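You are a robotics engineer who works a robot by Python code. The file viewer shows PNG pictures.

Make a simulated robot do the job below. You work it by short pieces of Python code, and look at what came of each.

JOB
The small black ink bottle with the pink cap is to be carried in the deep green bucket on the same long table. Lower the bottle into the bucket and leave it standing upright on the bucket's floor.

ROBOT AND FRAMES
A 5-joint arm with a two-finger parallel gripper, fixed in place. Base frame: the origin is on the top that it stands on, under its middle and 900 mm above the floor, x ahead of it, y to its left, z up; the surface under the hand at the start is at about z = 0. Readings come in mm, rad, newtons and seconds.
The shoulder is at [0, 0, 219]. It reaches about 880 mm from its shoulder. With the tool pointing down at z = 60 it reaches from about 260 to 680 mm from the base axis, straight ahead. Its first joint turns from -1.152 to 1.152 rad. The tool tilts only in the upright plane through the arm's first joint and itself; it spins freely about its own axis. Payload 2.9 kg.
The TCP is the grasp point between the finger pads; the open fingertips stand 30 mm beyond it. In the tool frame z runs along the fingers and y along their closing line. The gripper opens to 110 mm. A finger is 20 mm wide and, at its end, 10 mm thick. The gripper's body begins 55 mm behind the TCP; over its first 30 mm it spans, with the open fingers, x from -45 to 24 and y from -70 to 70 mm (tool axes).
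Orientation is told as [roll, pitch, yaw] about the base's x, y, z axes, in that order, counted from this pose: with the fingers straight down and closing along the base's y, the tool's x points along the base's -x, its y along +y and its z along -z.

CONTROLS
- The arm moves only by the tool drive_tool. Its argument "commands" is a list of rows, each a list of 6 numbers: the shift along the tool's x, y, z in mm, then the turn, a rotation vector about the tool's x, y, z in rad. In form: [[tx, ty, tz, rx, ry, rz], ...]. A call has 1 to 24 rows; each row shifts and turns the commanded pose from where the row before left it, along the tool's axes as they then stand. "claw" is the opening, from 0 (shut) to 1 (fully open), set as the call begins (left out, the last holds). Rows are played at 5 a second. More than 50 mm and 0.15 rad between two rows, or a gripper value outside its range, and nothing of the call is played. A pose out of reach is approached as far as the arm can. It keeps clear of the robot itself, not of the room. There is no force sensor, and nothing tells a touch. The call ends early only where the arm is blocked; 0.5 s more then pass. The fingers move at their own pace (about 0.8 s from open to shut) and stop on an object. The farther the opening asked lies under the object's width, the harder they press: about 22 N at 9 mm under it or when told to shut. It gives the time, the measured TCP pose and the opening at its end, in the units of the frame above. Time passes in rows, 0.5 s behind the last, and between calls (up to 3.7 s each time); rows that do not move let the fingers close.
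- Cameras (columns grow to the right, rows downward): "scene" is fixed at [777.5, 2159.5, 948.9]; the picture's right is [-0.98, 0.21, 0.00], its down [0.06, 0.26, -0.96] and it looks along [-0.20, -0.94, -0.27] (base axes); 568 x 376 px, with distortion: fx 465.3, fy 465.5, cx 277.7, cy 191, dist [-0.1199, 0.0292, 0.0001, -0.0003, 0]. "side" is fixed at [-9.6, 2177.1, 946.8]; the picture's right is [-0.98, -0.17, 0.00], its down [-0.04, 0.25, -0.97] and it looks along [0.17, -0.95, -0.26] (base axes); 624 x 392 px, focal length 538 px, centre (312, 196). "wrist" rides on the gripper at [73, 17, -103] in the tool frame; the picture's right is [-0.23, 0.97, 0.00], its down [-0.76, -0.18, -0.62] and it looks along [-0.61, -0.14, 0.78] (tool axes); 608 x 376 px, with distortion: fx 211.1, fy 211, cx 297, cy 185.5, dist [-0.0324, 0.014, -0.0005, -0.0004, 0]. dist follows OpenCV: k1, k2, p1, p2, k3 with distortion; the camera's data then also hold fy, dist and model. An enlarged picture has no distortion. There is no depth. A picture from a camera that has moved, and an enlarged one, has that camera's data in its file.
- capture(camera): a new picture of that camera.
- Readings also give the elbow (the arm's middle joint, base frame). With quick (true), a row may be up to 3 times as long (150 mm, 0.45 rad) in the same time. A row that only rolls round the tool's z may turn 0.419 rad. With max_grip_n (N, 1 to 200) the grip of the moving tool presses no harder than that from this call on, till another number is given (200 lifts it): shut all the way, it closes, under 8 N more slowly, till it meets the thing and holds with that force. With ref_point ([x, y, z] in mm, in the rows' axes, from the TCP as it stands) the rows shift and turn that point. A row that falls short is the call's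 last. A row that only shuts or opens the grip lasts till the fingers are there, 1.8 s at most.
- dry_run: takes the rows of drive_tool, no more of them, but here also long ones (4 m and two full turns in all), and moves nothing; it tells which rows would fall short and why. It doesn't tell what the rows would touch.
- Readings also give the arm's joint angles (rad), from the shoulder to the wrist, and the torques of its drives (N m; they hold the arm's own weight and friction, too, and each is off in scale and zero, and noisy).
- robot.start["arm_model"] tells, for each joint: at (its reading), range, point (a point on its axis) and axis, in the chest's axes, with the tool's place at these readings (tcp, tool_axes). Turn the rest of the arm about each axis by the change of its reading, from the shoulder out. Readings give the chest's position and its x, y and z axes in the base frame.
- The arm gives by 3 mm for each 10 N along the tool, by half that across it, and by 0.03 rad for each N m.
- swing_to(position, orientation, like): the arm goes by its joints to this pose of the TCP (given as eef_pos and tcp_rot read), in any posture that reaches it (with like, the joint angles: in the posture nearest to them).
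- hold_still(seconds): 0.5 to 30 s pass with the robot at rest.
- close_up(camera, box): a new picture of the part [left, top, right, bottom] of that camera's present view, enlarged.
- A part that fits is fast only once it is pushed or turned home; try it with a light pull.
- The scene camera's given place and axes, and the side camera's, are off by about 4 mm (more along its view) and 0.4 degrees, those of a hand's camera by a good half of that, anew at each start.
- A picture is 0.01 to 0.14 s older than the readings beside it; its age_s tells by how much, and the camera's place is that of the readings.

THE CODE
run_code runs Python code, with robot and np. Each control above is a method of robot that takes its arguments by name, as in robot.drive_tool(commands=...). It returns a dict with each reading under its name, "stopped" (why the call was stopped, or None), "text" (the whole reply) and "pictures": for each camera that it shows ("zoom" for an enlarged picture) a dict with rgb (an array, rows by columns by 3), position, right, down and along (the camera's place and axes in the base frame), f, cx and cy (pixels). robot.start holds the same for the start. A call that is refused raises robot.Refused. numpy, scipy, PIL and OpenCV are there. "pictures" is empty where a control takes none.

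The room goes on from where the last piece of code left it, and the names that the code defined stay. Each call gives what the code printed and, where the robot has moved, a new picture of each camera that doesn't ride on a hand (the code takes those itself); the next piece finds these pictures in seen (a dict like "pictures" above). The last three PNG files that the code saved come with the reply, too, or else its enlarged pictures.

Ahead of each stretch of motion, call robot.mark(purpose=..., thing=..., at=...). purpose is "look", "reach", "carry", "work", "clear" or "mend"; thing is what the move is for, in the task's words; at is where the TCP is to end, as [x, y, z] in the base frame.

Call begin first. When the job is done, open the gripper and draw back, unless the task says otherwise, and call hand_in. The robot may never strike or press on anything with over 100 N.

Request:
begin()

```text
The code runs in /workdir/runs/start0.
clock: 0.0
eef_pos: [302.3, -94.3, 552.6]
tcp_rot: [0.0, -0.001, 0.0]
grip_width: 110.1
joint angles: [0.304, 0.021, 0.0, 1.031, 0.0, 2.089, -0.302]
joint torques: [0.11, -5.54, -0.3, -4.66, 0.06, 0.03, 0.02]
elbow: [34.6, -11.3, 553.3]
chest position: [-0.1, 0.1, 218.6]
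chest axes: [[1.0, -0.0004, 0.0], [0.0004, 1.0, 0.0], [0.0, 0.0, 1.0]]
at 0 s; pictures: scene, side
```

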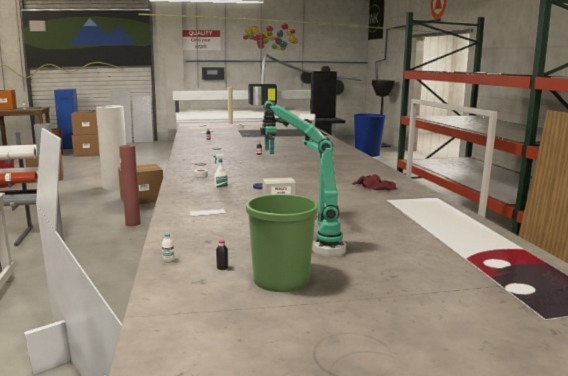

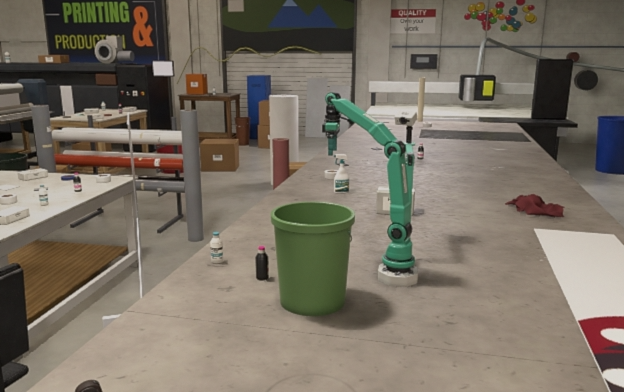

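```python
import json
s=robot.start
for k,v in s.items():
    if k!='pictures': print(k, v)
for c,p in s['pictures'].items():
    print(c,{k:v for k,v in p.items() if k!='rgb'})
z1=robot.close_up(camera='scene',box=[190,180,340,300])
z2=robot.close_up(camera='side',box=[230,190,390,325])
for z in (z1,z2):
    print({k:(v if k!='rgb' else v.shape) for k,v in z['pictures']['zoom'].items()})
```

```text
stopped None
text clock: 0.0
eef_pos: [302.3, -94.3, 552.6]
tcp_rot: [0.0, -0.001, 0.0]
grip_width: 110.1
joint angles: [0.304, 0.021, 0.0, 1.031, 0.0, 2.089, -0.302]
joint torques: [0.11, -5.54, -0.3, -4.66, 0.06, 0.03, 0.02]
elbow: [34.6, -11.3, 553.3]
chest position: [-0.1, 0.1, 218.6]
chest axes: [[1.0, -0.0004, 0.0], [0.0004, 1.0, 0.0], [0.0, 0.0, 1.0]]
clock 0.0
eef_pos [302.3, -94.3, 552.6]
tcp_rot [0.0, -0.001, 0.0]
grip_width 110.1
joint angles [0.304, 0.021, 0.0, 1.031, 0.0, 2.089, -0.302]
joint torques [0.11, -5.54, -0.3, -4.66, 0.06, 0.03, 0.02]
elbow [34.6, -11.3, 553.3]
chest position [-0.1, 0.1, 218.6]
chest axes [[1.0, -0.0004, 0.0], [0.0004, 1.0, 0.0], [0.0, 0.0, 1.0]]
arm_model {'at': [0.30316, 0.02129, 0.0, 1.03114, 0.0, 2.08916, -0.30281], 'range': [[-1.11701, 1.11701], [-1.46608, 2.05949], [0.0, 0.0], [0.03491, 2.56563], [0.0, 0.0], [-1.8675, 2.16421], [-3.00197, 3.00197]], 'point': [[0.0, 0.0, -119.0], [0.0, 0.0, 0.0], [2.1, -0.6, 102.0], [34.7, -10.8, 339.3], [111.1, -34.8, 418.5], [302.8, -94.7, 533.0], [302.8, -94.7, 467.0]], 'axis': [[0.0, 0.0, -1.0], [0.2985, 0.9544, 0.0], [0.0, 0.0, 0.0], [0.2985, 0.9544, 0.0], [0.0, 0.0, 0.0], [0.2985, 0.9544, 0.0], [0.0, 0.0, -1.0]], 'slides': [False, False, False, False, False, False, False], 'tcp': [302.8, -94.7, 332.0], 'tool_axes': [[-1.0, 0.0004, 0.0], [0.0004, 1.0, 0.0], [0.0, 0.0, -1.0]]}
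scene {'position': array([ 777.5, 2159.5,  948.9]), 'right': array([-0.9774,  0.2115,  0.    ]), 'down': array([ 0.0561,  0.2592, -0.9642]), 'along': array([-0.2039, -0.9424, -0.2652]), 'f': 465.3, 'cx': 277.7, 'cy': 191.0, 'fy': 465.5, 'dist': array([-1.199e-01,  2.920e-02,  1.000e-04, -3.000e-04,  0.000e+00]), 'model': 'radial', 'age_s': 0.084}
wrist {'position': array([229.5, -79.4, 655.1]), 'right': array([ 2.271e-01,  9.739e-01, -1.000e-04]), 'down': array([ 0.762 , -0.1776,  0.6228]), 'along': array([ 0.6065, -0.1416, -0.7824]), 'f': 211.1, 'cx': 297.0, 'cy': 185.5, 'fy': 211.0, 'dist': array([-0.0324,  0.014 , -0.0005, -0.0004,  0.    ]), 'model': 'radial', 'age_s': 0.079}
side {'position': array([  -9.6, 2177.1,  946.8]), 'right': array([-0.9849, -0.1732,  0.    ]), 'down': array([-0.0445,  0.2532, -0.9664]), 'along': array([ 0.1673, -0.9518, -0.2571]), 'f': 538.5, 'cx': 312.0, 'cy': 196.0, 'age_s': 0.089}
{'position': array([ 777.5, 2159.5,  948.9]), 'right': array([-0.9774,  0.2115,  0.    ]), 'down': array([ 0.0561,  0.2592, -0.9642]), 'along': array([-0.2039, -0.9424, -0.2652]), 'f': 1445.7, 'cx': 323.9, 'cy': 34.2, 'age_s': 0.084, 'rgb': (377, 568, 3)}
{'position': array([  -9.6, 2177.1,  946.8]), 'right': array([-0.9849, -0.1732,  0.    ]), 'down': array([-0.0445,  0.2532, -0.9664]), 'along': array([ 0.1673, -0.9518, -0.2571]), 'f': 1563.7, 'cx': 317.8, 'cy': 17.4, 'age_s': 0.089, 'rgb': (392, 624, 3)}
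at 0 s; pictures: 002_zoom.png, 003_zoom.png
```

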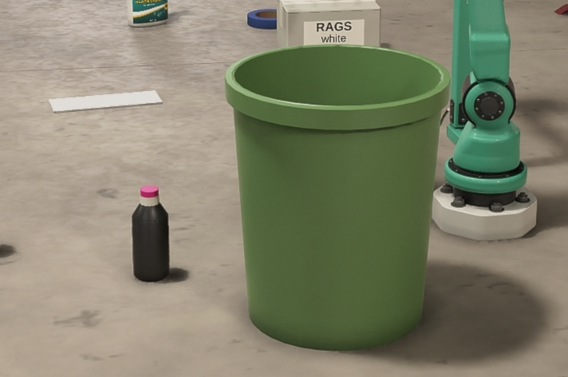

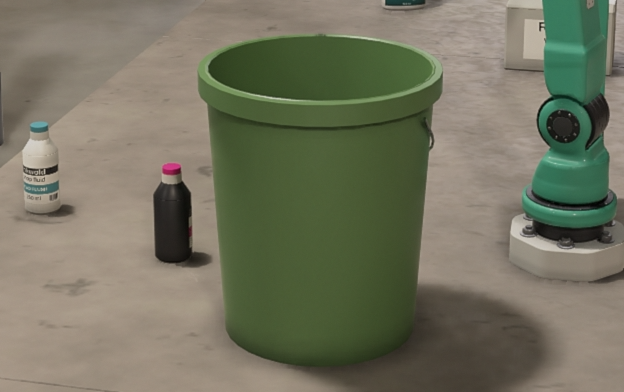

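```python
from PIL import Image
def save(p,name,scale=1):
    im=Image.fromarray(np.asarray(p['rgb']).astype(np.uint8))
    if scale!=1: im=im.resize((int(im.width*scale),int(im.height*scale)),Image.LANCZOS)
    im.save(name)
Z={}
Z['sc_buck']=z1['pictures']['zoom']; Z['si_buck']=z2['pictures']['zoom']
Z['sc_bot']=robot.close_up(camera='scene',box=[185,230,260,280])['pictures']['zoom']
Z['si_bot']=robot.close_up(camera='side',box=[222,237,302,287])['pictures']['zoom']
w=robot.capture(camera='wrist')
W0=w['pictures']['wrist']
save(Z['sc_bot'],'a.png',2);save(Z['si_bot'],'b.png',2);save(W0,'c.png',2)
for k in Z: print(k,{kk:v for kk,v in Z[k].items() if kk!='rgb'})
```

```text
sc_buck {'position': array([ 777.5, 2159.5,  948.9]), 'right': array([-0.9774,  0.2115,  0.    ]), 'down': array([ 0.0561,  0.2592, -0.9642]), 'along': array([-0.2039, -0.9424, -0.2652]), 'f': 1445.7, 'cx': 323.9, 'cy': 34.2, 'age_s': 0.084}
si_buck {'position': array([  -9.6, 2177.1,  946.8]), 'right': array([-0.9849, -0.1732,  0.    ]), 'down': array([-0.0445,  0.2532, -0.9664]), 'along': array([ 0.1673, -0.9518, -0.2571]), 'f': 1563.7, 'cx': 317.8, 'cy': 17.4, 'age_s': 0.089}
sc_bot {'position': array([ 777.5, 2159.5,  948.9]), 'right': array([-0.9774,  0.2115,  0.    ]), 'down': array([ 0.0561,  0.2592, -0.9642]), 'along': array([-0.2039, -0.9424, -0.2652]), 'f': 3452.1, 'cx': 696.8, 'cy': -289.5, 'age_s': 0.084}
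si_bot {'position': array([  -9.6, 2177.1,  946.8]), 'right': array([-0.9849, -0.1732,  0.    ]), 'down': array([-0.0445,  0.2532, -0.9664]), 'along': array([ 0.1673, -0.9518, -0.2571]), 'f': 4200.3, 'cx': 702.0, 'cy': -318.8, 'age_s': 0.089}
at 0 s; pictures: a.png, b.png, c.png
```

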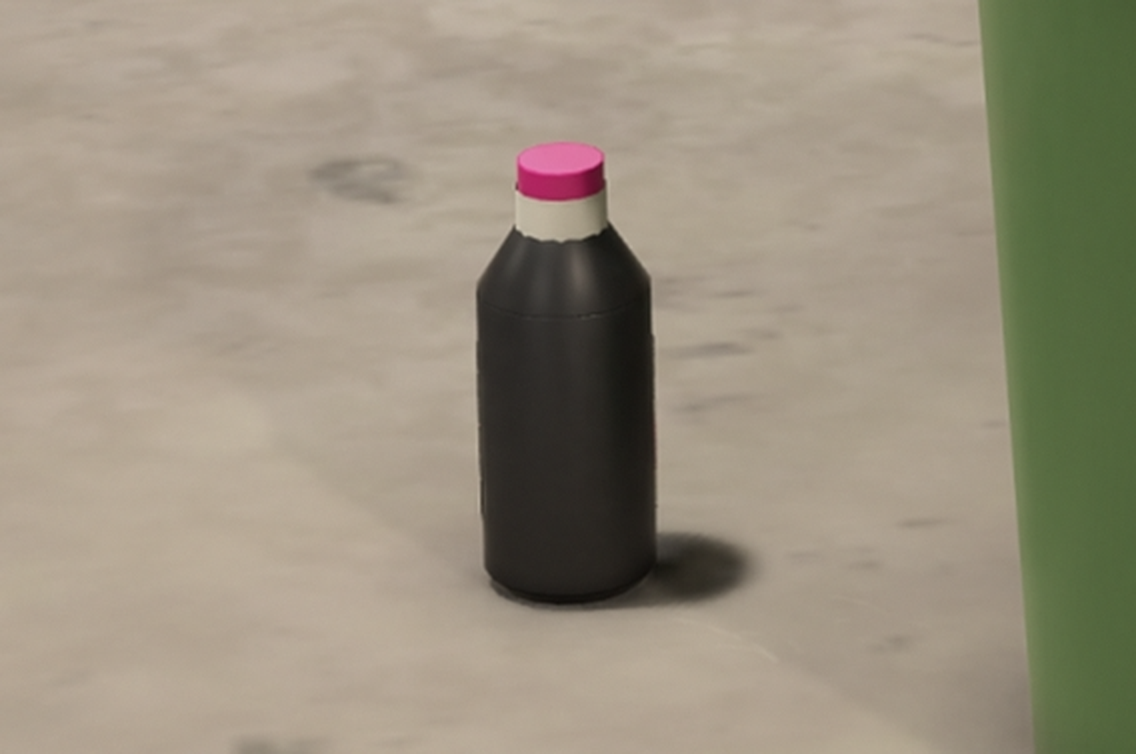

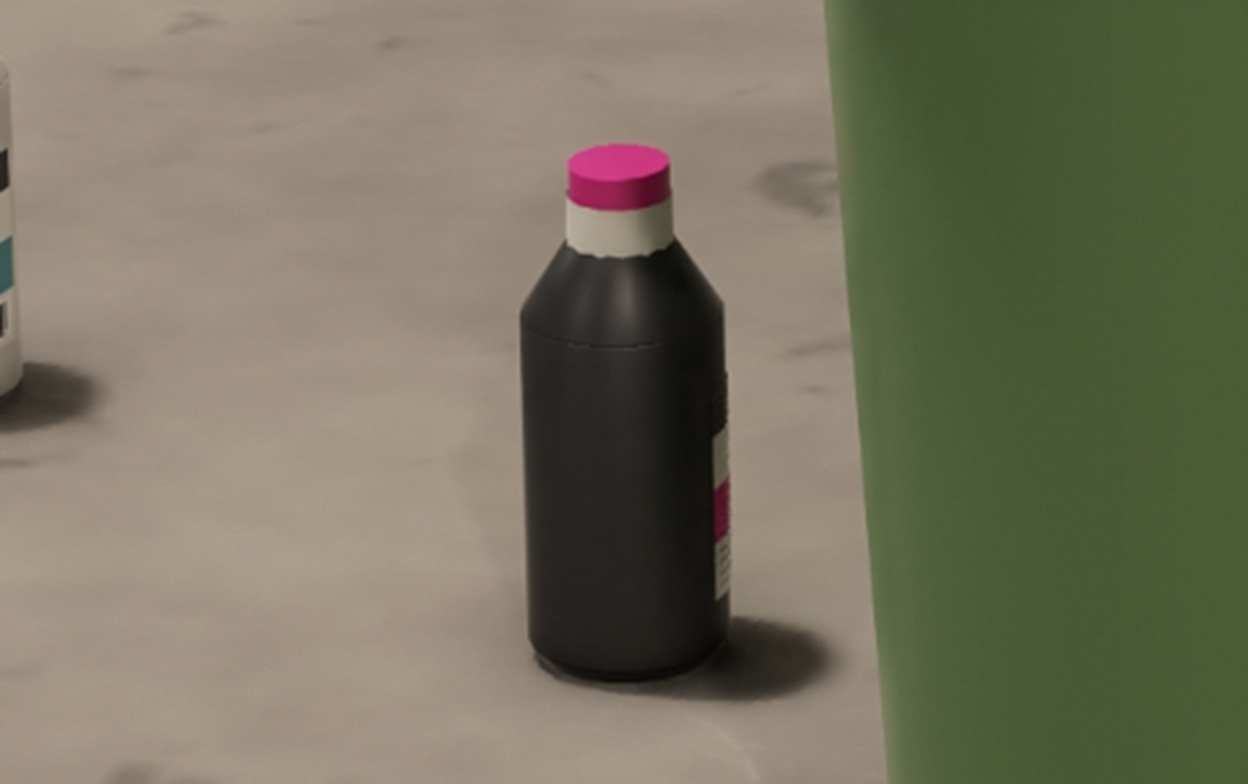

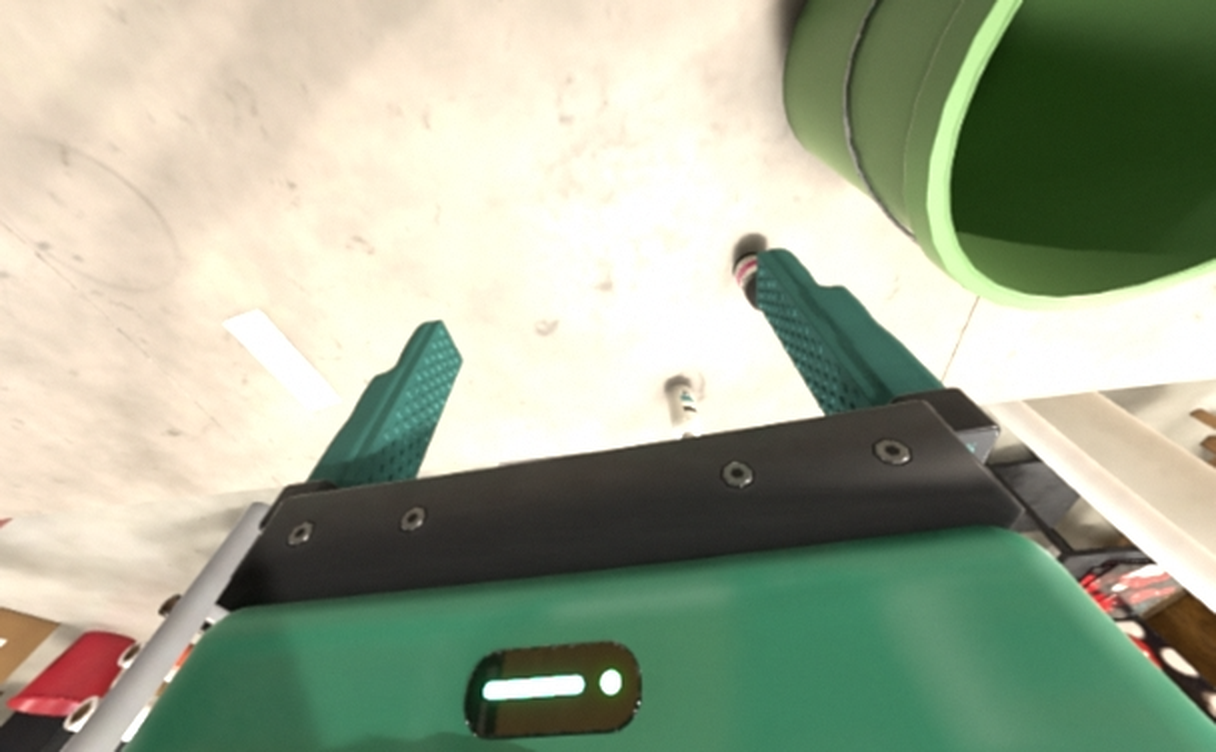

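```python
import cv2
def ray(p,u,v):
    if 'dist' in p and p.get('dist') is not None:
        K=np.array([[p['f'],0,p['cx']],[0,p.get('fy',p['f']),p['cy']],[0,0,1]])
        x,y=cv2.undistortPointsIter(np.array([[[u,v]]],float),K,np.array(p['dist']),None,None,(3,100,1e-9))[0,0]
    else:
        x=(u-p['cx'])/p['f'];y=(v-p['cy'])/p['f']
    d=np.array(p['along'])+x*np.array(p['right'])+y*np.array(p['down'])
    return np.array(p['position'],float),d/np.linalg.norm(d)
def proj(p,P):
    P=np.atleast_2d(P)-np.array(p['position'])
    x=P@p['right']/(P@p['along']);y=P@p['down']/(P@p['along'])
    if 'dist' in p and p.get('dist') is not None:
        k1,k2,p1,p2,k3=p['dist'];r2=x*x+y*y;rr=1+k1*r2+k2*r2**2+k3*r2**3
        x,y=x*rr+2*p1*x*y+p2*(r2+2*x*x),y*rr+p1*(r2+2*y*y)+2*p2*x*y
    return np.stack([p['cx']+p['f']*x,p['cy']+p.get('fy',p['f'])*y],1)
def tri(rs):
    A=np.zeros((3,3));b=np.zeros(3)
    for o,d in rs:
        M=np.eye(3)-np.outer(d,d);A+=M;b+=M@o
    X=np.linalg.solve(A,b)
    return X,[np.linalg.norm(np.cross(X-o,d)) for o,d in rs]
def onz(r,z): o,d=r; return o+d*(z-o[2])/d[2]
a=Z['sc_bot'];b=Z['si_bot']
print('cap top',tri([ray(a,561/2,159/2),ray(b,619/2,162/2)]))
print('foot',tri([ray(a,571/2,570/2),ray(b,630/2,645/2)]))
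print('foot z0',onz(ray(a,571/2,570/2),0),onz(ray(b,630/2,645/2),0))
a=Z['sc_buck'];b=Z['si_buck']
print('rim',tri([ray(a,338,77),ray(b,320,69)]))
print('foot',tri([ray(a,336,309),ray(b,320,322)]))
Z['sc_hand']=robot.close_up(camera='scene',box=[230,90,330,165])['pictures']['zoom']
Z['si_hand']=robot.close_up(camera='side',box=[290,85,420,170])['pictures']['zoom']
save(Z['sc_hand'],'a.png',2);save(Z['si_hand'],'b.png',2)
```

```text
cap top (array([595.23663116,  17.93675075, 114.99433919]), [np.float64(4.581284926953532), np.float64(4.58128492695388)])
foot (array([596.39701921,  15.47803993, -33.21054439]), [np.float64(4.624325801901928), np.float64(4.624325801901826)])
foot z0 [603.37120087  98.65902152   0.        ] [578.27719806  77.86773004   0.        ]
rim (array([334.18336723, 206.15776177, 338.46520254]), [np.float64(4.556573229239201), np.float64(4.556573229239204)])
foot (array([335.10177729, 200.37697365, -32.59367134]), [np.float64(3.763820357091249), np.float64(3.7638203570912374)])
at 0 s; pictures: a.png, b.png
```

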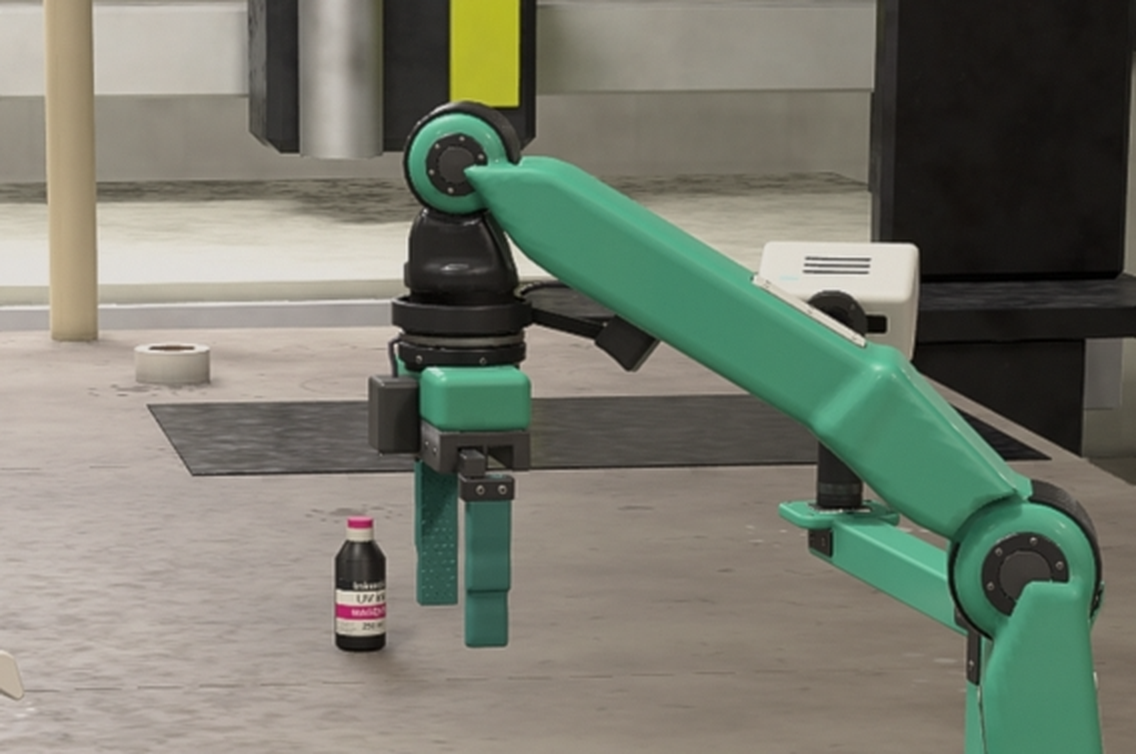

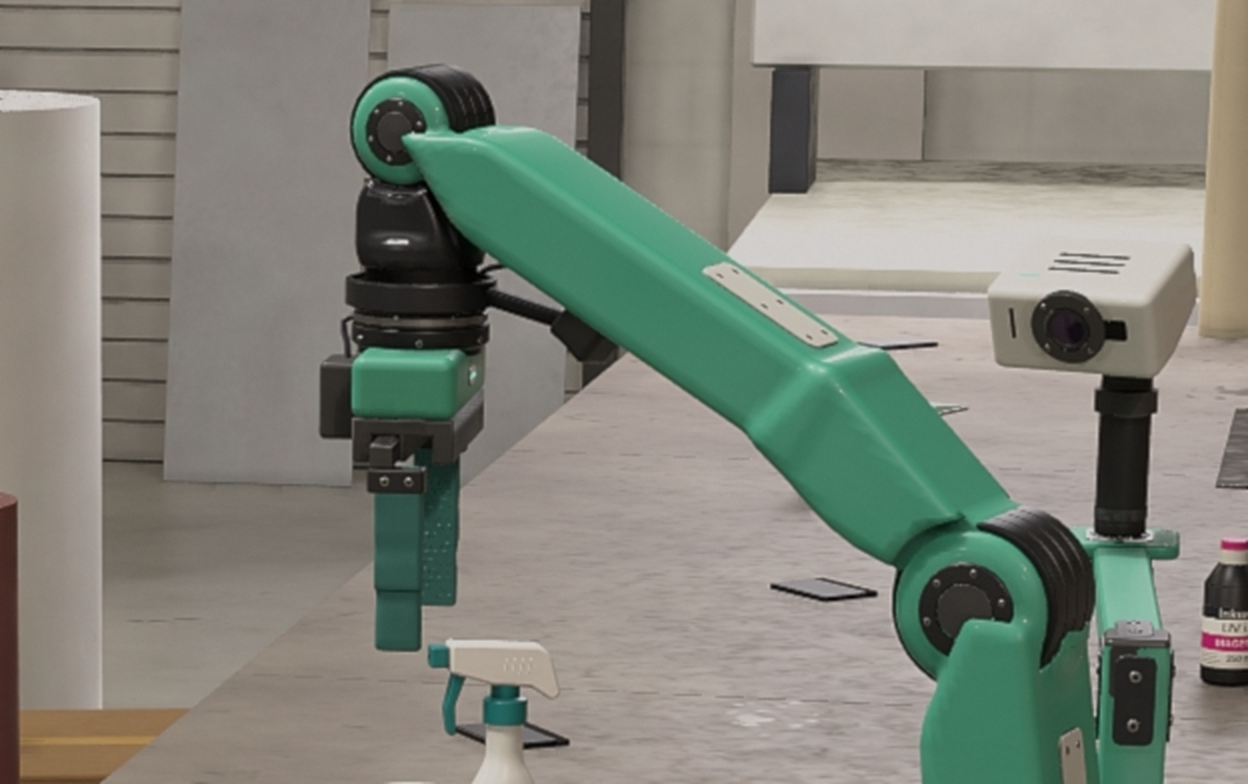

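```python
T=np.array(s['eef_pos'])
pts={'near tip':T+[0,65,-30],'far tip':T+[0,-55,-30],'far tip -x':T+[-10,-55,-30],'wrist':T+[0,0,201],'elbow':np.array([34.7,-10.8,339.3+218.6])}
for k in ('sc_hand','si_hand'):
    print(k,{n:(proj(Z[k],P)[0]*2).round(1) for n,P in pts.items()})
Z['sc_base']=robot.close_up(camera='scene',box=[285,195,385,262])['pictures']['zoom']
Z['si_base']=robot.close_up(camera='side',box=[345,215,460,290])['pictures']['zoom']
for k in ('sc_base','si_base'):
    print(k,{n:(proj(Z[k],P)[0]*2).round(1) for n,P in {'o':[0,0,0],'sh':[0,0,218.6]}.items()})
Z['w_buck']=robot.close_up(camera='wrist',box=[330,0,608,230])['pictures']['zoom']
save(Z['sc_base'],'a.png',2);save(Z['si_base'],'b.png',2);save(Z['w_buck'],'c.png',2)
print({kk:(v if kk!='rgb' else v.shape) for kk,v in Z['w_buck'].items()})
```

```text
sc_hand {'near tip': array([547.7, 639.3]), 'far tip': array([498.3, 596.6]), 'far tip -x': array([517.3, 595.8]), 'wrist': array([519.7, 150.9]), 'elbow': array([1082.2,  554.7])}
si_hand {'near tip': array([392. , 666.7]), 'far tip': array([427.6, 620.3]), 'far tip -x': array([448.3, 620.9]), 'wrist': array([416.6, 141.1]), 'elbow': array([988. , 615.3])}
sc_base {'o': array([566.4, 615.1]), 'sh': array([582. , 174.1])}
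si_base {'o': array([571.1, 684. ]), 'sh': array([593.3, 180. ])}
{'position': array([229.5, -79.4, 655.1]), 'right': array([ 2.271e-01,  9.739e-01, -1.000e-04]), 'down': array([ 0.762 , -0.1776,  0.6228]), 'along': array([ 0.6065, -0.1416, -0.7824]), 'f': 340.6, 'cx': 96.7, 'cy': 304.3, 'age_s': 0.079, 'rgb': (378, 608, 3)}
at 0 s; pictures: a.png, b.png, c.png
```

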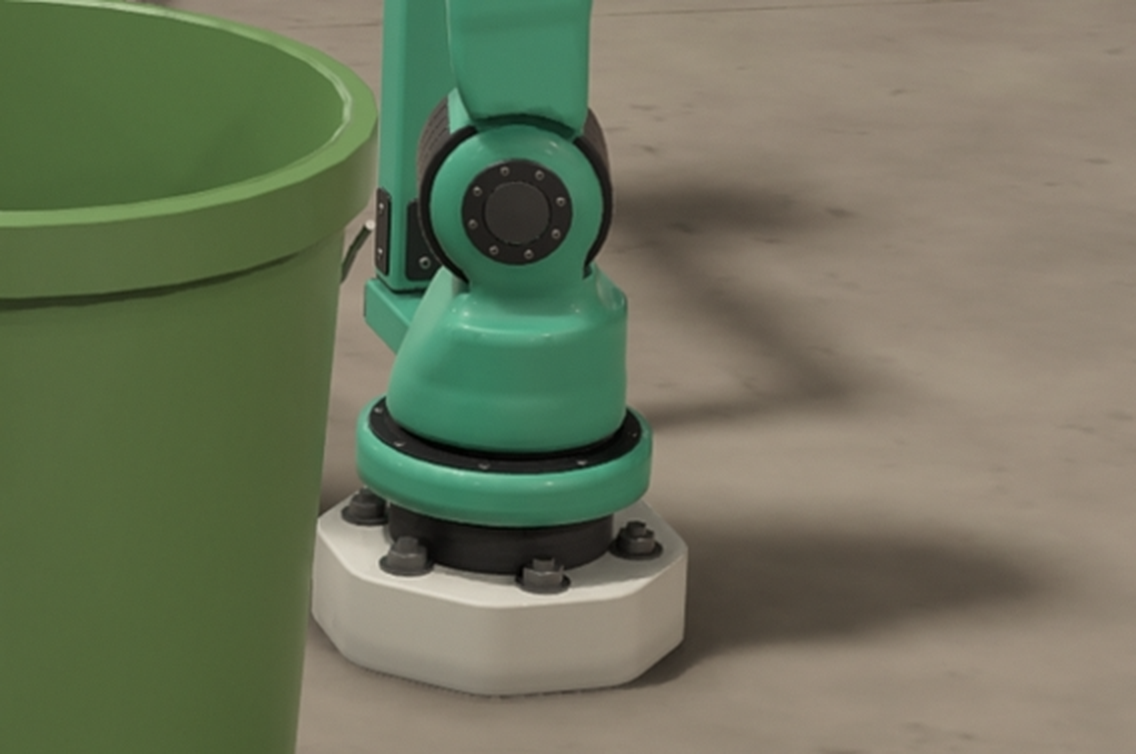

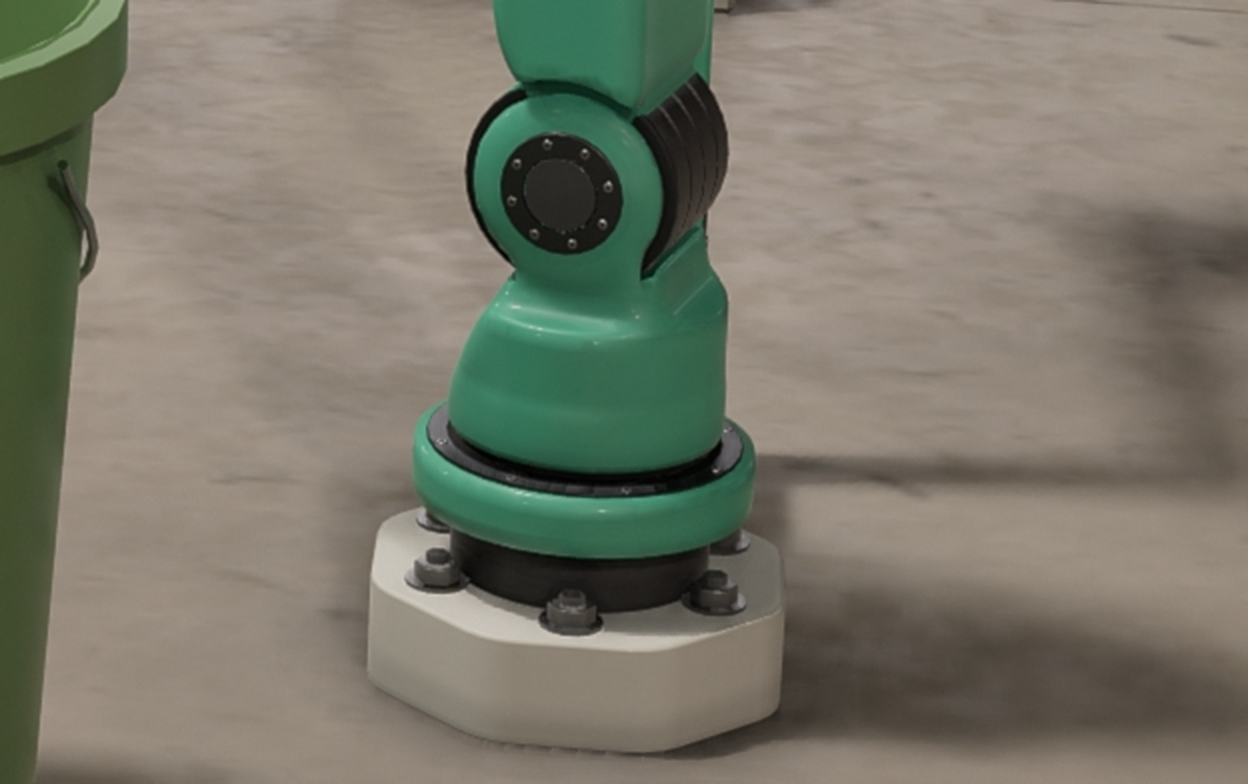

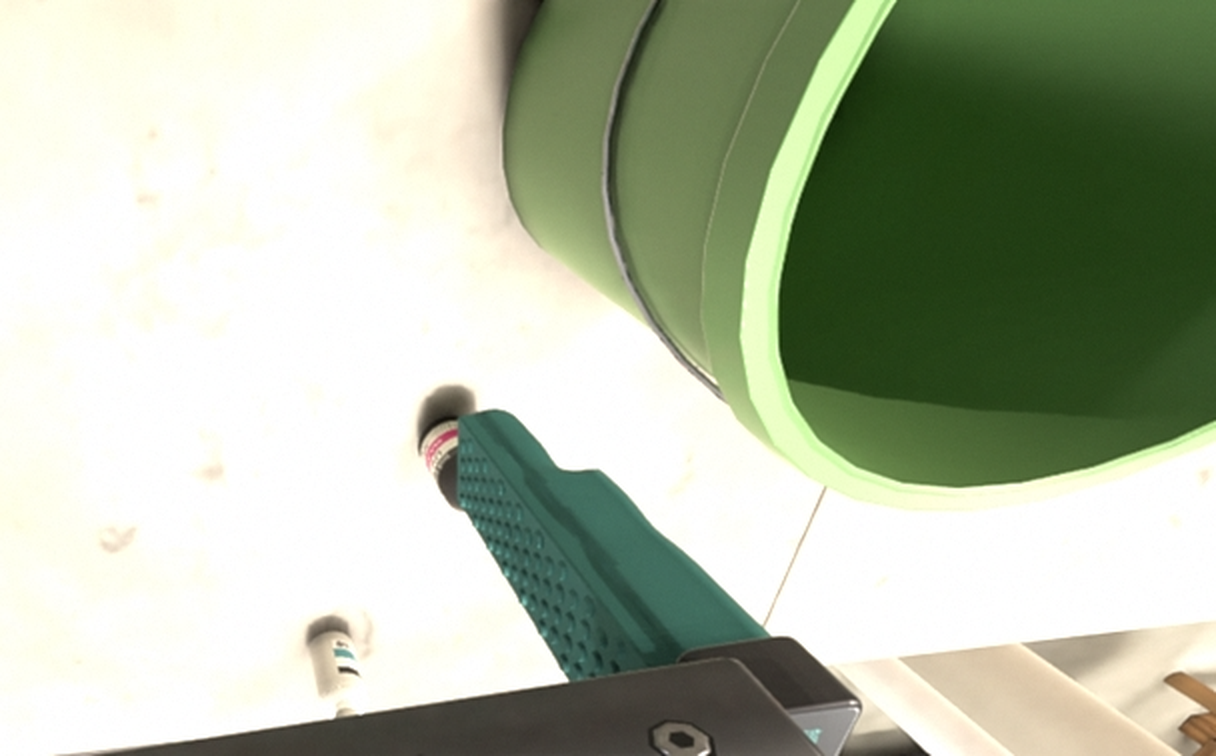

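```python
from scipy.optimize import least_squares
from scipy.spatial.transform import Rotation as Rot
def corr(p,c):
    q=dict(p);R=Rot.from_rotvec(c[:3]).as_matrix()
    for k in('right','down','along'): q[k]=R@np.array(p[k])
    q['position']=np.array(p['position'])+c[3:6]
    return q
def circ(c,r,z,n=720):
    t=np.linspace(0,2*np.pi,n,endpoint=False)
    return np.stack([c[0]+r*np.cos(t),c[1]+r*np.sin(t),np.full(n,z)],1)
def dcurve(cur,pts):
    out=[]
    a=cur;b=np.roll(cur,-1,0);ab=b-a
    for p in pts:
        t=np.clip(((p-a)*ab).sum(1)/((ab*ab).sum(1)+1e-12),0,1)
        d=p-(a+t[:,None]*ab);i=np.argmin((d*d).sum(1))
        out.append(np.sign(ab[i,0]*d[i,1]-ab[i,1]*d[i,0])*np.linalg.norm(d[i]))
    return np.array(out)
Z['sc_rim']=robot.close_up(camera='scene',box=[240,182,325,238])['pictures']['zoom']
Z['si_rim']=robot.close_up(camera='side',box=[265,190,362,250])['pictures']['zoom']
Z['sc_foot']=robot.close_up(camera='scene',box=[240,245,325,301])['pictures']['zoom']
Z['si_foot']=robot.close_up(camera='side',box=[265,265,362,325])['pictures']['zoom']
save(Z['sc_rim'],'a.png',2);save(Z['si_rim'],'b.png',2)
im=np.zeros((392,568+624,3),np.uint8)
r=Z['sc_foot']['rgb'];im[:r.shape[0],:568]=r[:392];r=Z['si_foot']['rgb'];im[:r.shape[0],568:]=r[:392]
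Image.fromarray(im).save('c.png')
```

```text
at 0 s; pictures: a.png, b.png, c.png
```

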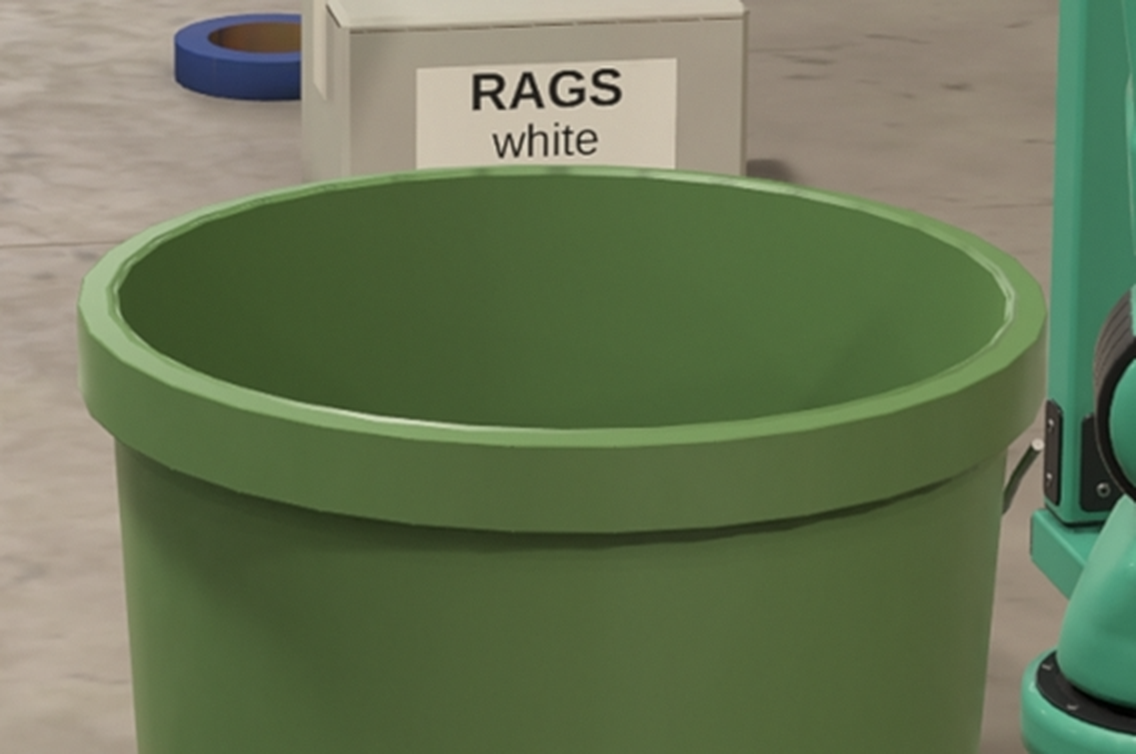

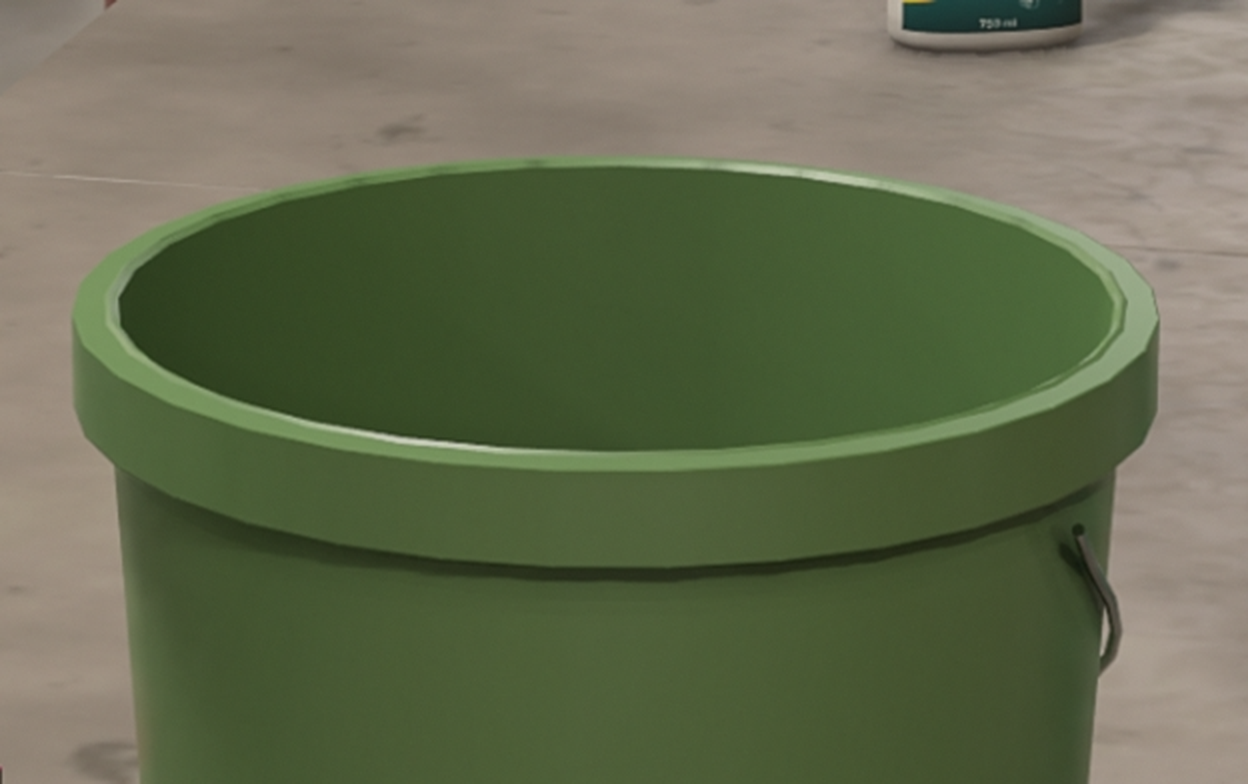

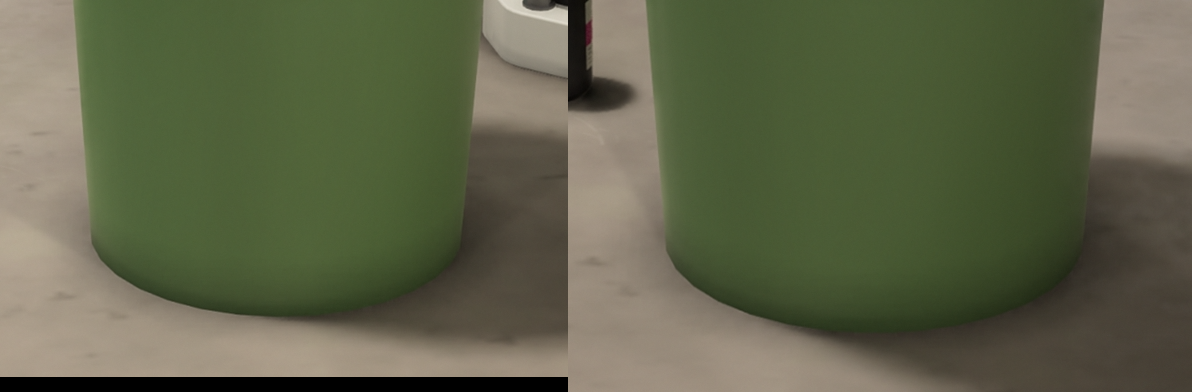

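```python
ax1=np.array([0.2985,0.9544,0])
H=lambda L:np.array(L,float)/2
rim_in={'sc_rim':H([(120,300),(160,243),(300,193),(560,176),(800,198),(960,250),(1005,305),(950,364),(800,408),(570,429),(350,411),(200,373)]),
 'si_rim':H([(120,305),(170,243),(350,187),(600,166),(850,186),(1050,243),(1113,315),(1040,385),(850,436),(620,451),(400,433),(220,386)]),
 'w_buck':H([(897,3),(840,100),(795,220),(779,320),(790,390),(830,455),(900,484),(1000,485),(1100,463),(1210,424)])}
rim_out={'sc_rim':H([(79,305),(140,232),(300,183),(560,166),(800,187),(980,237),(1046,305),(1000,372),(800,427),(570,447),(350,430),(170,383)]),
 'si_rim':H([(72,320),(130,243),(350,175),(600,155),(850,173),(1080,230),(1159,310),(1090,390),(850,456),(620,471),(400,456),(180,405)]),
 'w_buck':H([(853,3),(800,110),(760,210),(741,320),(752,400),(800,470),(880,502),(960,510),(1100,479),(1210,440)])}
foot={'sc_foot':np.array([(92,240),(115,275),(180,303),(275,316),(370,305),(435,276),(461,240)],float),
 'si_foot':np.array([(666,247),(690,283),(760,316),(872,332),(980,319),(1055,283),(1084,240)],float)-[568,0],
 'w_buck':H([(540,3),(515,70),(503,150),(515,210)])}
def unpack(x):
    return dict(sc=x[0:6],si=x[6:12],w=x[12:18],bc=x[18:20],bz=x[20],ri=x[21],ro=x[22],rf=x[23],bot=x[24:26],bh=x[26],hw=x[27:30],tz=x[30],br=x[31])
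def res(x,verbose=False):
    u=unpack(x);C={k:corr(Z[k],u[k.split('_')[0]]) for k in Z}
    R=[]
    def pt(k,P,uv,sig):  # sig in mm at object
        d=np.linalg.norm(P-C[k]['position'])
        e=(proj(C[k],P)[0]-np.array(uv)/2)*d/C[k]['f']
        if verbose: print(k,np.round(P,1),e.round(1))
        R.extend(e/sig)
    pt('sc_hand',T+[0,65,-30],(486,646),1.2);pt('sc_hand',T+[0,-55,-30],(437,604),1.2)
    pt('si_hand',T+[0,65,-30],(397,650),1.2);pt('si_hand',T+[-10,-55,-30],(456,604),1.2)
    Wp=T+[0,0,201]+ax1*u['hw'][0];E=np.array([34.6,-11.3,553.3])+ax1*u['hw'][1];S=np.array([0,0,218.6])+ax1*u['hw'][2]
    pt('sc_hand',Wp,(457,164),3);pt('si_hand',Wp,(390,131),3)
    pt('sc_hand',E,(1024,572),3);pt('si_hand',E,(965,608),3)
    pt('sc_base',S,(517,212),1.5);pt('si_base',S,(560,194),1.5)
    for k,uu in(('sc_base',504.5),('si_base',585)):
        R.append((proj(C[k],np.array([0,0,88.]))[0,0]-uu/2)*2400/C[k]['f']/1.0)
    b=u['bot']
    pt('sc_bot',np.r_[b,u['bh']],(561,159),0.7);pt('si_bot',np.r_[b,u['bh']],(619,162),0.7)
    for k,pp in(('sc_bot',[(492,582),(525,598),(570,603),(620,595),(650,574)]),('si_bot',[(538,657),(575,675),(625,681),(680,672),(718,652)])):
        e=dcurve(proj(C[k],circ(b,u['br'],u['tz'],120)),H(pp))*2300/C[k]['f'];R.extend(e/1.5)
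        if verbose: print(k,e.round(1))
    for D,r,z in((rim_in,u['ri'],u['bz']-1),(rim_out,u['ro'],u['bz']),(foot,u['rf'],u['tz'])):
        for k,pp in D.items():
            d=np.linalg.norm(np.r_[u['bc'],z]-C[k]['position'])
            e=dcurve(proj(C[k],circ(u['bc'],r,z,240)),pp)*d/C[k]['f'];R.extend(e/2)
            if verbose: print(k,e.round(1))
    for k,sr,sp in(('sc',.007,4),('si',.007,4),('w',.004,2)):
        R.extend(u[k][:3]/sr);R.extend(u[k][3:]/sp)
    R.append(u['tz']/1.0);R.extend((u['hw']-35)/20);R.append((u['br']-27)/2)
    return np.array(R)
x0=np.r_[np.zeros(18),335,280,355,140,152,120,590,90,140,30,35,40,0,27]
f=least_squares(res,x0,x_scale=np.r_[[.01]*3,[4]*3,[.01]*3,[4]*3,[.01]*3,[4]*3,[5]*14])
res(f.x,True);U=unpack(f.x)
sd=unpack(np.sqrt(np.diag(np.linalg.inv(f.jac.T@f.jac))))
for k in U: print(k,np.round(U[k],4),np.round(sd[k],4))
```

```text
sc_hand [302.3 -29.3 522.6] [ 1.  -0.4]
sc_hand [ 302.3 -149.3  522.6] [ 1.  -0.8]
si_hand [302.3 -29.3 522.6] [ 0.3 -0.4]
si_hand [ 292.3 -149.3  522.6] [-1.  -0.1]
sc_hand [312.7 -61.1 753.6] [-1.7 -0.3]
si_hand [312.7 -61.1 753.6] [ 0.2 -0.9]
sc_hand [ 42.7  14.5 553.3] [-0.9  4. ]
si_hand [ 42.7  14.5 553.3] [3.7 4.7]
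sc_base [ 13.7  43.9 218.6] [-0.1 -0.3]
si_base [ 13.7  43.9 218.6] [0.2 0.4]
sc_bot [573.8  99.6 142.2] [-0.5  0.3]
si_bot [573.8  99.6 142.2] [ 0.3 -0.3]
sc_bot [ 0.4 -0.6 -0.3  0.  -0.1]
si_bot [ 0.6 -0.3 -0.2 -0.7 -0.7]
sc_rim [-0.5  1.   1.6 -0.3 -0.3  0.2  0.6 -1.  -1.8 -1.2 -1.5 -0.9]
si_rim [-0.4  0.7  0.3  0.2 -0.5 -0.1  0.7 -0.2 -0.7 -1.2 -2.1 -3.1]
w_buck [-0.9 -0.  -1.9 -1.6 -1.2  3.5  2.5  1.3  0.7  2.1]
sc_rim [-0.4 -0.4 -0.2 -1.3 -1.7 -0.5  0.6  2.2  0.3  1.3  0.7  0.1]
si_rim [ 0.5 -1.3 -1.  -0.9 -1.4 -0.1  0.6  1.   1.2  1.2  0.7  0.6]
w_buck [ 1.6 -0.7  0.6  0.7  0.5  0.3 -2.3 -0.2 -3.2 -1.9]
sc_foot [ 0.1  1.7  0.3  0.4  0.1 -0.5 -0.6]
si_foot [-0.2  0.2 -0.4  0.  -0.2 -1.3  0.4]
w_buck [ 2.3 -1.2 -0.9 -0.1]
sc [-7.0000e-04  4.2000e-03 -1.1800e-02 -5.8130e-01  2.0961e+00 -3.6490e-01] [1.4000e-03 1.7000e-03 1.6000e-03 3.5148e+00 2.9163e+00 3.2553e+00]
si [ 2.400e-03  2.200e-03  1.200e-03  5.283e-01  5.306e-01 -1.889e+00] [1.4000e-03 1.7000e-03 1.6000e-03 3.6020e+00 2.9568e+00 3.1585e+00]
w [-6.0000e-04 -2.0000e-04  2.6000e-03 -1.8714e+00  4.5400e-02 -1.3415e+00] [0.0025 0.0028 0.0034 1.4421 1.7248 1.3268]
bc [323.8405 275.3945] [0.7713 1.7329]
bz 360.9604 0.7283
ri 144.102 0.5325
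ro 157.3917 0.5469
rf 127.3418 0.8726
bot [573.8328  99.5611] [0.9016 2.5868]
bh 142.2143 1.083
hw [34.7604 27.0794 46.0078] [6.4206 7.0108 3.2512]
tz 0.723 0.8124
br 25.9079 1.001
at 0 s; pictures: none, as the robot has not moved
```

```python
BC=U['bc'].copy();BOT=U['bot'].copy()
R0=np.diag([-1.,1,-1])
def Rof(rpy): return Rot.from_euler('xyz',rpy).as_matrix()@R0
def rows_for(p,R,poses):
    rows=[]
    for q,Q in poses:
        rows.append(list(R.T@(q-p))+list(Rot.from_matrix(R.T@Q).as_rotvec()))
        p,R=q,Q
    return [[float(v) for v in r] for r in rows]
def bez(P,n=400):
    P=np.array(P,float);t=np.linspace(0,1,n)[:,None]
    from math import comb
    m=len(P)-1
    return sum(comb(m,i)*(1-t)**(m-i)*t**i*P[i] for i in range(m+1))
def resample(c,vmax=45,up=(.35,.7),dn=(.7,.45,.2)):
    sl=np.r_[0,np.cumsum(np.linalg.norm(np.diff(c,axis=0),axis=1))];L=sl[-1]
    k=max(0,int(np.ceil(L/vmax-sum(up)-sum(dn))))
    w=np.array(list(up)+[1]*k+list(dn));ss=np.cumsum(w)/w.sum()*L
    return np.stack([np.interp(ss,sl,c[:,i]) for i in range(3)],1),ss/L
def box(x,y,z,n=5):
    g=np.meshgrid(np.linspace(*x,n),np.linspace(*y,n),np.linspace(*z,n));return np.stack([a.ravel() for a in g],1)
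HAND=np.vstack([box((-45,26),(-72,72),(-125,-55)),box((-11,11),(55,72),(-55,30)),box((-11,11),(-72,-55),(-55,30)),box((55,97),(-3,42),(-135,-92)),box((-35,35),(-35,35),(-230,-125))])
def bucket_dist(P):
    r=np.linalg.norm(P[:,:2]-BC,axis=1);z=P[:,2];q=np.stack([r,z],1)
    poly=np.array([(122,0),(144,361),(157.5,361),(157.5,330),(150,330),(160,200),(128,0),(122,0)],float)
    d=np.full(len(P),1e9)
    for a,b in zip(poly[:-1],poly[1:]):
        t=np.clip((q-a)@(b-a)/((b-a)@(b-a)),0,1);d=np.minimum(d,np.linalg.norm(q-(a+t[:,None]*(b-a)),axis=1))
    return d
def forearm(p):
    r=np.hypot(p[0],p[1]);a=np.arctan2(p[1],p[0]);h=p[2]+201-218.6;D=np.hypot(r,h)
    half=np.arccos(min(1,D/682.5));el=np.arctan2(h,r)
    E=np.array([341.2*np.cos(el+half),218.6+341.2*np.sin(el+half)]);Wr=np.array([r,p[2]+201])
    d=(Wr-E)/341.3;n=np.array([d[1],-d[0]])
    pts=[]
    for t in np.linspace(0,1,35):
        for l in(-36,0,36):
            for o in (18,-10,-50):
                q=E+t*(Wr-E)+o*n;pts.append([q[0]*np.cos(a)-l*np.sin(a),q[0]*np.sin(a)+l*np.cos(a),q[1]])
    return np.array(pts),D,np.degrees(el-half)
def check(poses,held=None):
    for q,Q in poses:
        fa,D,fe=forearm(q)
        o=f"{q.round(0)} hand {bucket_dist(q+HAND@Q.T).min():.0f} arm {bucket_dist(fa).min():.0f} D {D:.0f} fe {fe:.0f}"
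        if held is not None: o+=f" bottle {bucket_dist(q+held@Q.T).min():.0f}"
        print(o)
yawb=np.arctan2(BOT[1],BOT[0])
pre=np.r_[BOT,205.]
c=bez([T,[430,-40,480],[BOT[0],BOT[1]-10,320],pre])
P,fr=resample(c)
poses=[(q,Rof([0,0,yawb*t])) for q,t in zip(P,fr)]
check(poses)
rows=rows_for(T,Rof(s['tcp_rot']),poses)
print(robot.dry_run(commands=rows)['text'])
print('in bucket');ab=np.arctan2(BC[1],BC[0])
for rr in(425,440,450):
    check([(np.array([rr*np.cos(ab),rr*np.sin(ab),z]),Rof([0,0,ab])) for z in(480,300,200,100)])
```

```text
[315. -89. 545.] hand 205 arm 277 D 621 fe 34
[338. -77. 530.] hand 186 arm 270 D 619 fe 31
[371. -60. 507.] hand 158 arm 258 D 617 fe 27
[401. -41. 482.] hand 132 arm 244 D 615 fe 23
[430. -22. 455.] hand 107 arm 227 D 614 fe 20
[457.  -2. 427.] hand 88 arm 208 D 614 fe 16
[483.  17. 398.] hand 78 arm 188 D 615 fe 13
[507.  36. 367.] hand 78 arm 166 D 617 fe 9
[529.  55. 334.] hand 77 arm 143 D 619 fe 6
[549.  72. 299.] hand 64 arm 118 D 621 fe 2
[564.  87. 261.] hand 55 arm 93 D 621 fe -1
[571.  95. 233.] hand 54 arm 75 D 618 fe -5
[574.  99. 214.] hand 54 arm 64 D 614 fe -7
[574. 100. 205.] hand 53 arm 59 D 612 fe -8
every row is in reach
in bucket
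[324. 275. 480.] hand 114 arm 209 D 628 fe 24
[324. 275. 300.] hand 49 arm 140 D 510 fe -8
[324. 275. 200.] hand 34 arm 75 D 462 fe -24
[324. 275. 100.] hand 28 arm 25 D 433 fe -40
[335. 285. 480.] hand 112 arm 196 D 638 fe 26
[335. 285. 300.] hand 50 arm 140 D 523 fe -7
[335. 285. 200.] hand 44 arm 79 D 476 fe -23
[335. 285. 100.] hand 38 arm 31 D 448 fe -38
[343. 292. 480.] hand 109 arm 186 D 645 fe 27
[343. 292. 300.] hand 43 arm 140 D 531 fe -7
[343. 292. 200.] hand 37 arm 82 D 486 fe -23
[343. 292. 100.] hand 31 arm 34 D 457 fe -38
at 0 s; pictures: scene, side
```

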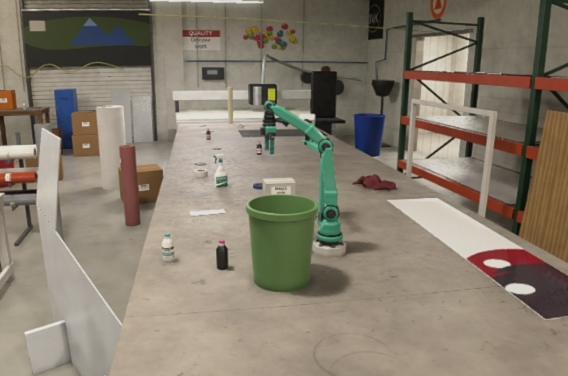

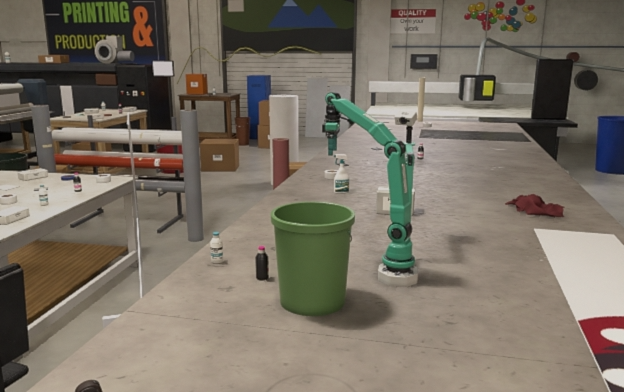

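```python
robot.mark(purpose='reach',thing='small black ink bottle with the pink cap',at=[float(BOT[0]),float(BOT[1]),97.])
r=robot.drive_tool(commands=rows,claw=1.0)
print(r['text'])
W1=robot.capture(camera='wrist')['pictures']['wrist']
Z['w1']=robot.close_up(camera='wrist',box=[220,100,400,260])['pictures']['zoom']
Z['si_pre']=robot.close_up(camera='side',box=[215,150,425,290])['pictures']['zoom']
save(W1,'a.png',2);save(Z['w1'],'b.png',2);save(Z['si_pre'],'c.png',2)
print({kk:(v if kk!='rgb' else v.shape) for kk,v in Z['w1'].items()})
print(proj(Z['w1'],np.r_[BOT,U['bh']])*2)
```

```text
clock: 3.4
eef_pos: [571.8, 100.2, 203.2]
tcp_rot: [0.001, -0.003, 0.17]
grip_width: 110.1
joint angles: [-0.175, 0.709, 0.0, 1.107, 0.0, 1.325, 0.005]
joint torques: [0.22, -13.54, -0.29, -5.52, 0.08, -0.08, 0.0]
elbow: [240.7, 42.9, 455.2]
joints allow a turn about the tool's z of: [2.967, -2.967]
chest position: [-0.1, 0.1, 218.6]
chest axes: [[1.0, 0.0, 0.0], [0.0, 1.0, 0.0], [0.0, 0.0, 1.0]]
{'position': array([497.9, 104.2, 307.1]), 'right': array([ 5.920e-02,  9.983e-01, -2.000e-04]), 'down': array([ 0.7806, -0.0461,  0.6233]), 'along': array([ 0.6222, -0.0371, -0.782 ]), 'f': 492.6, 'cx': 272.9, 'cy': 201.7, 'age_s': 0.107, 'rgb': (378, 608, 3)}
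[[545.22539622 161.5873348 ]]
at 3 s; pictures: scene, side, a.png, b.png, c.png
```

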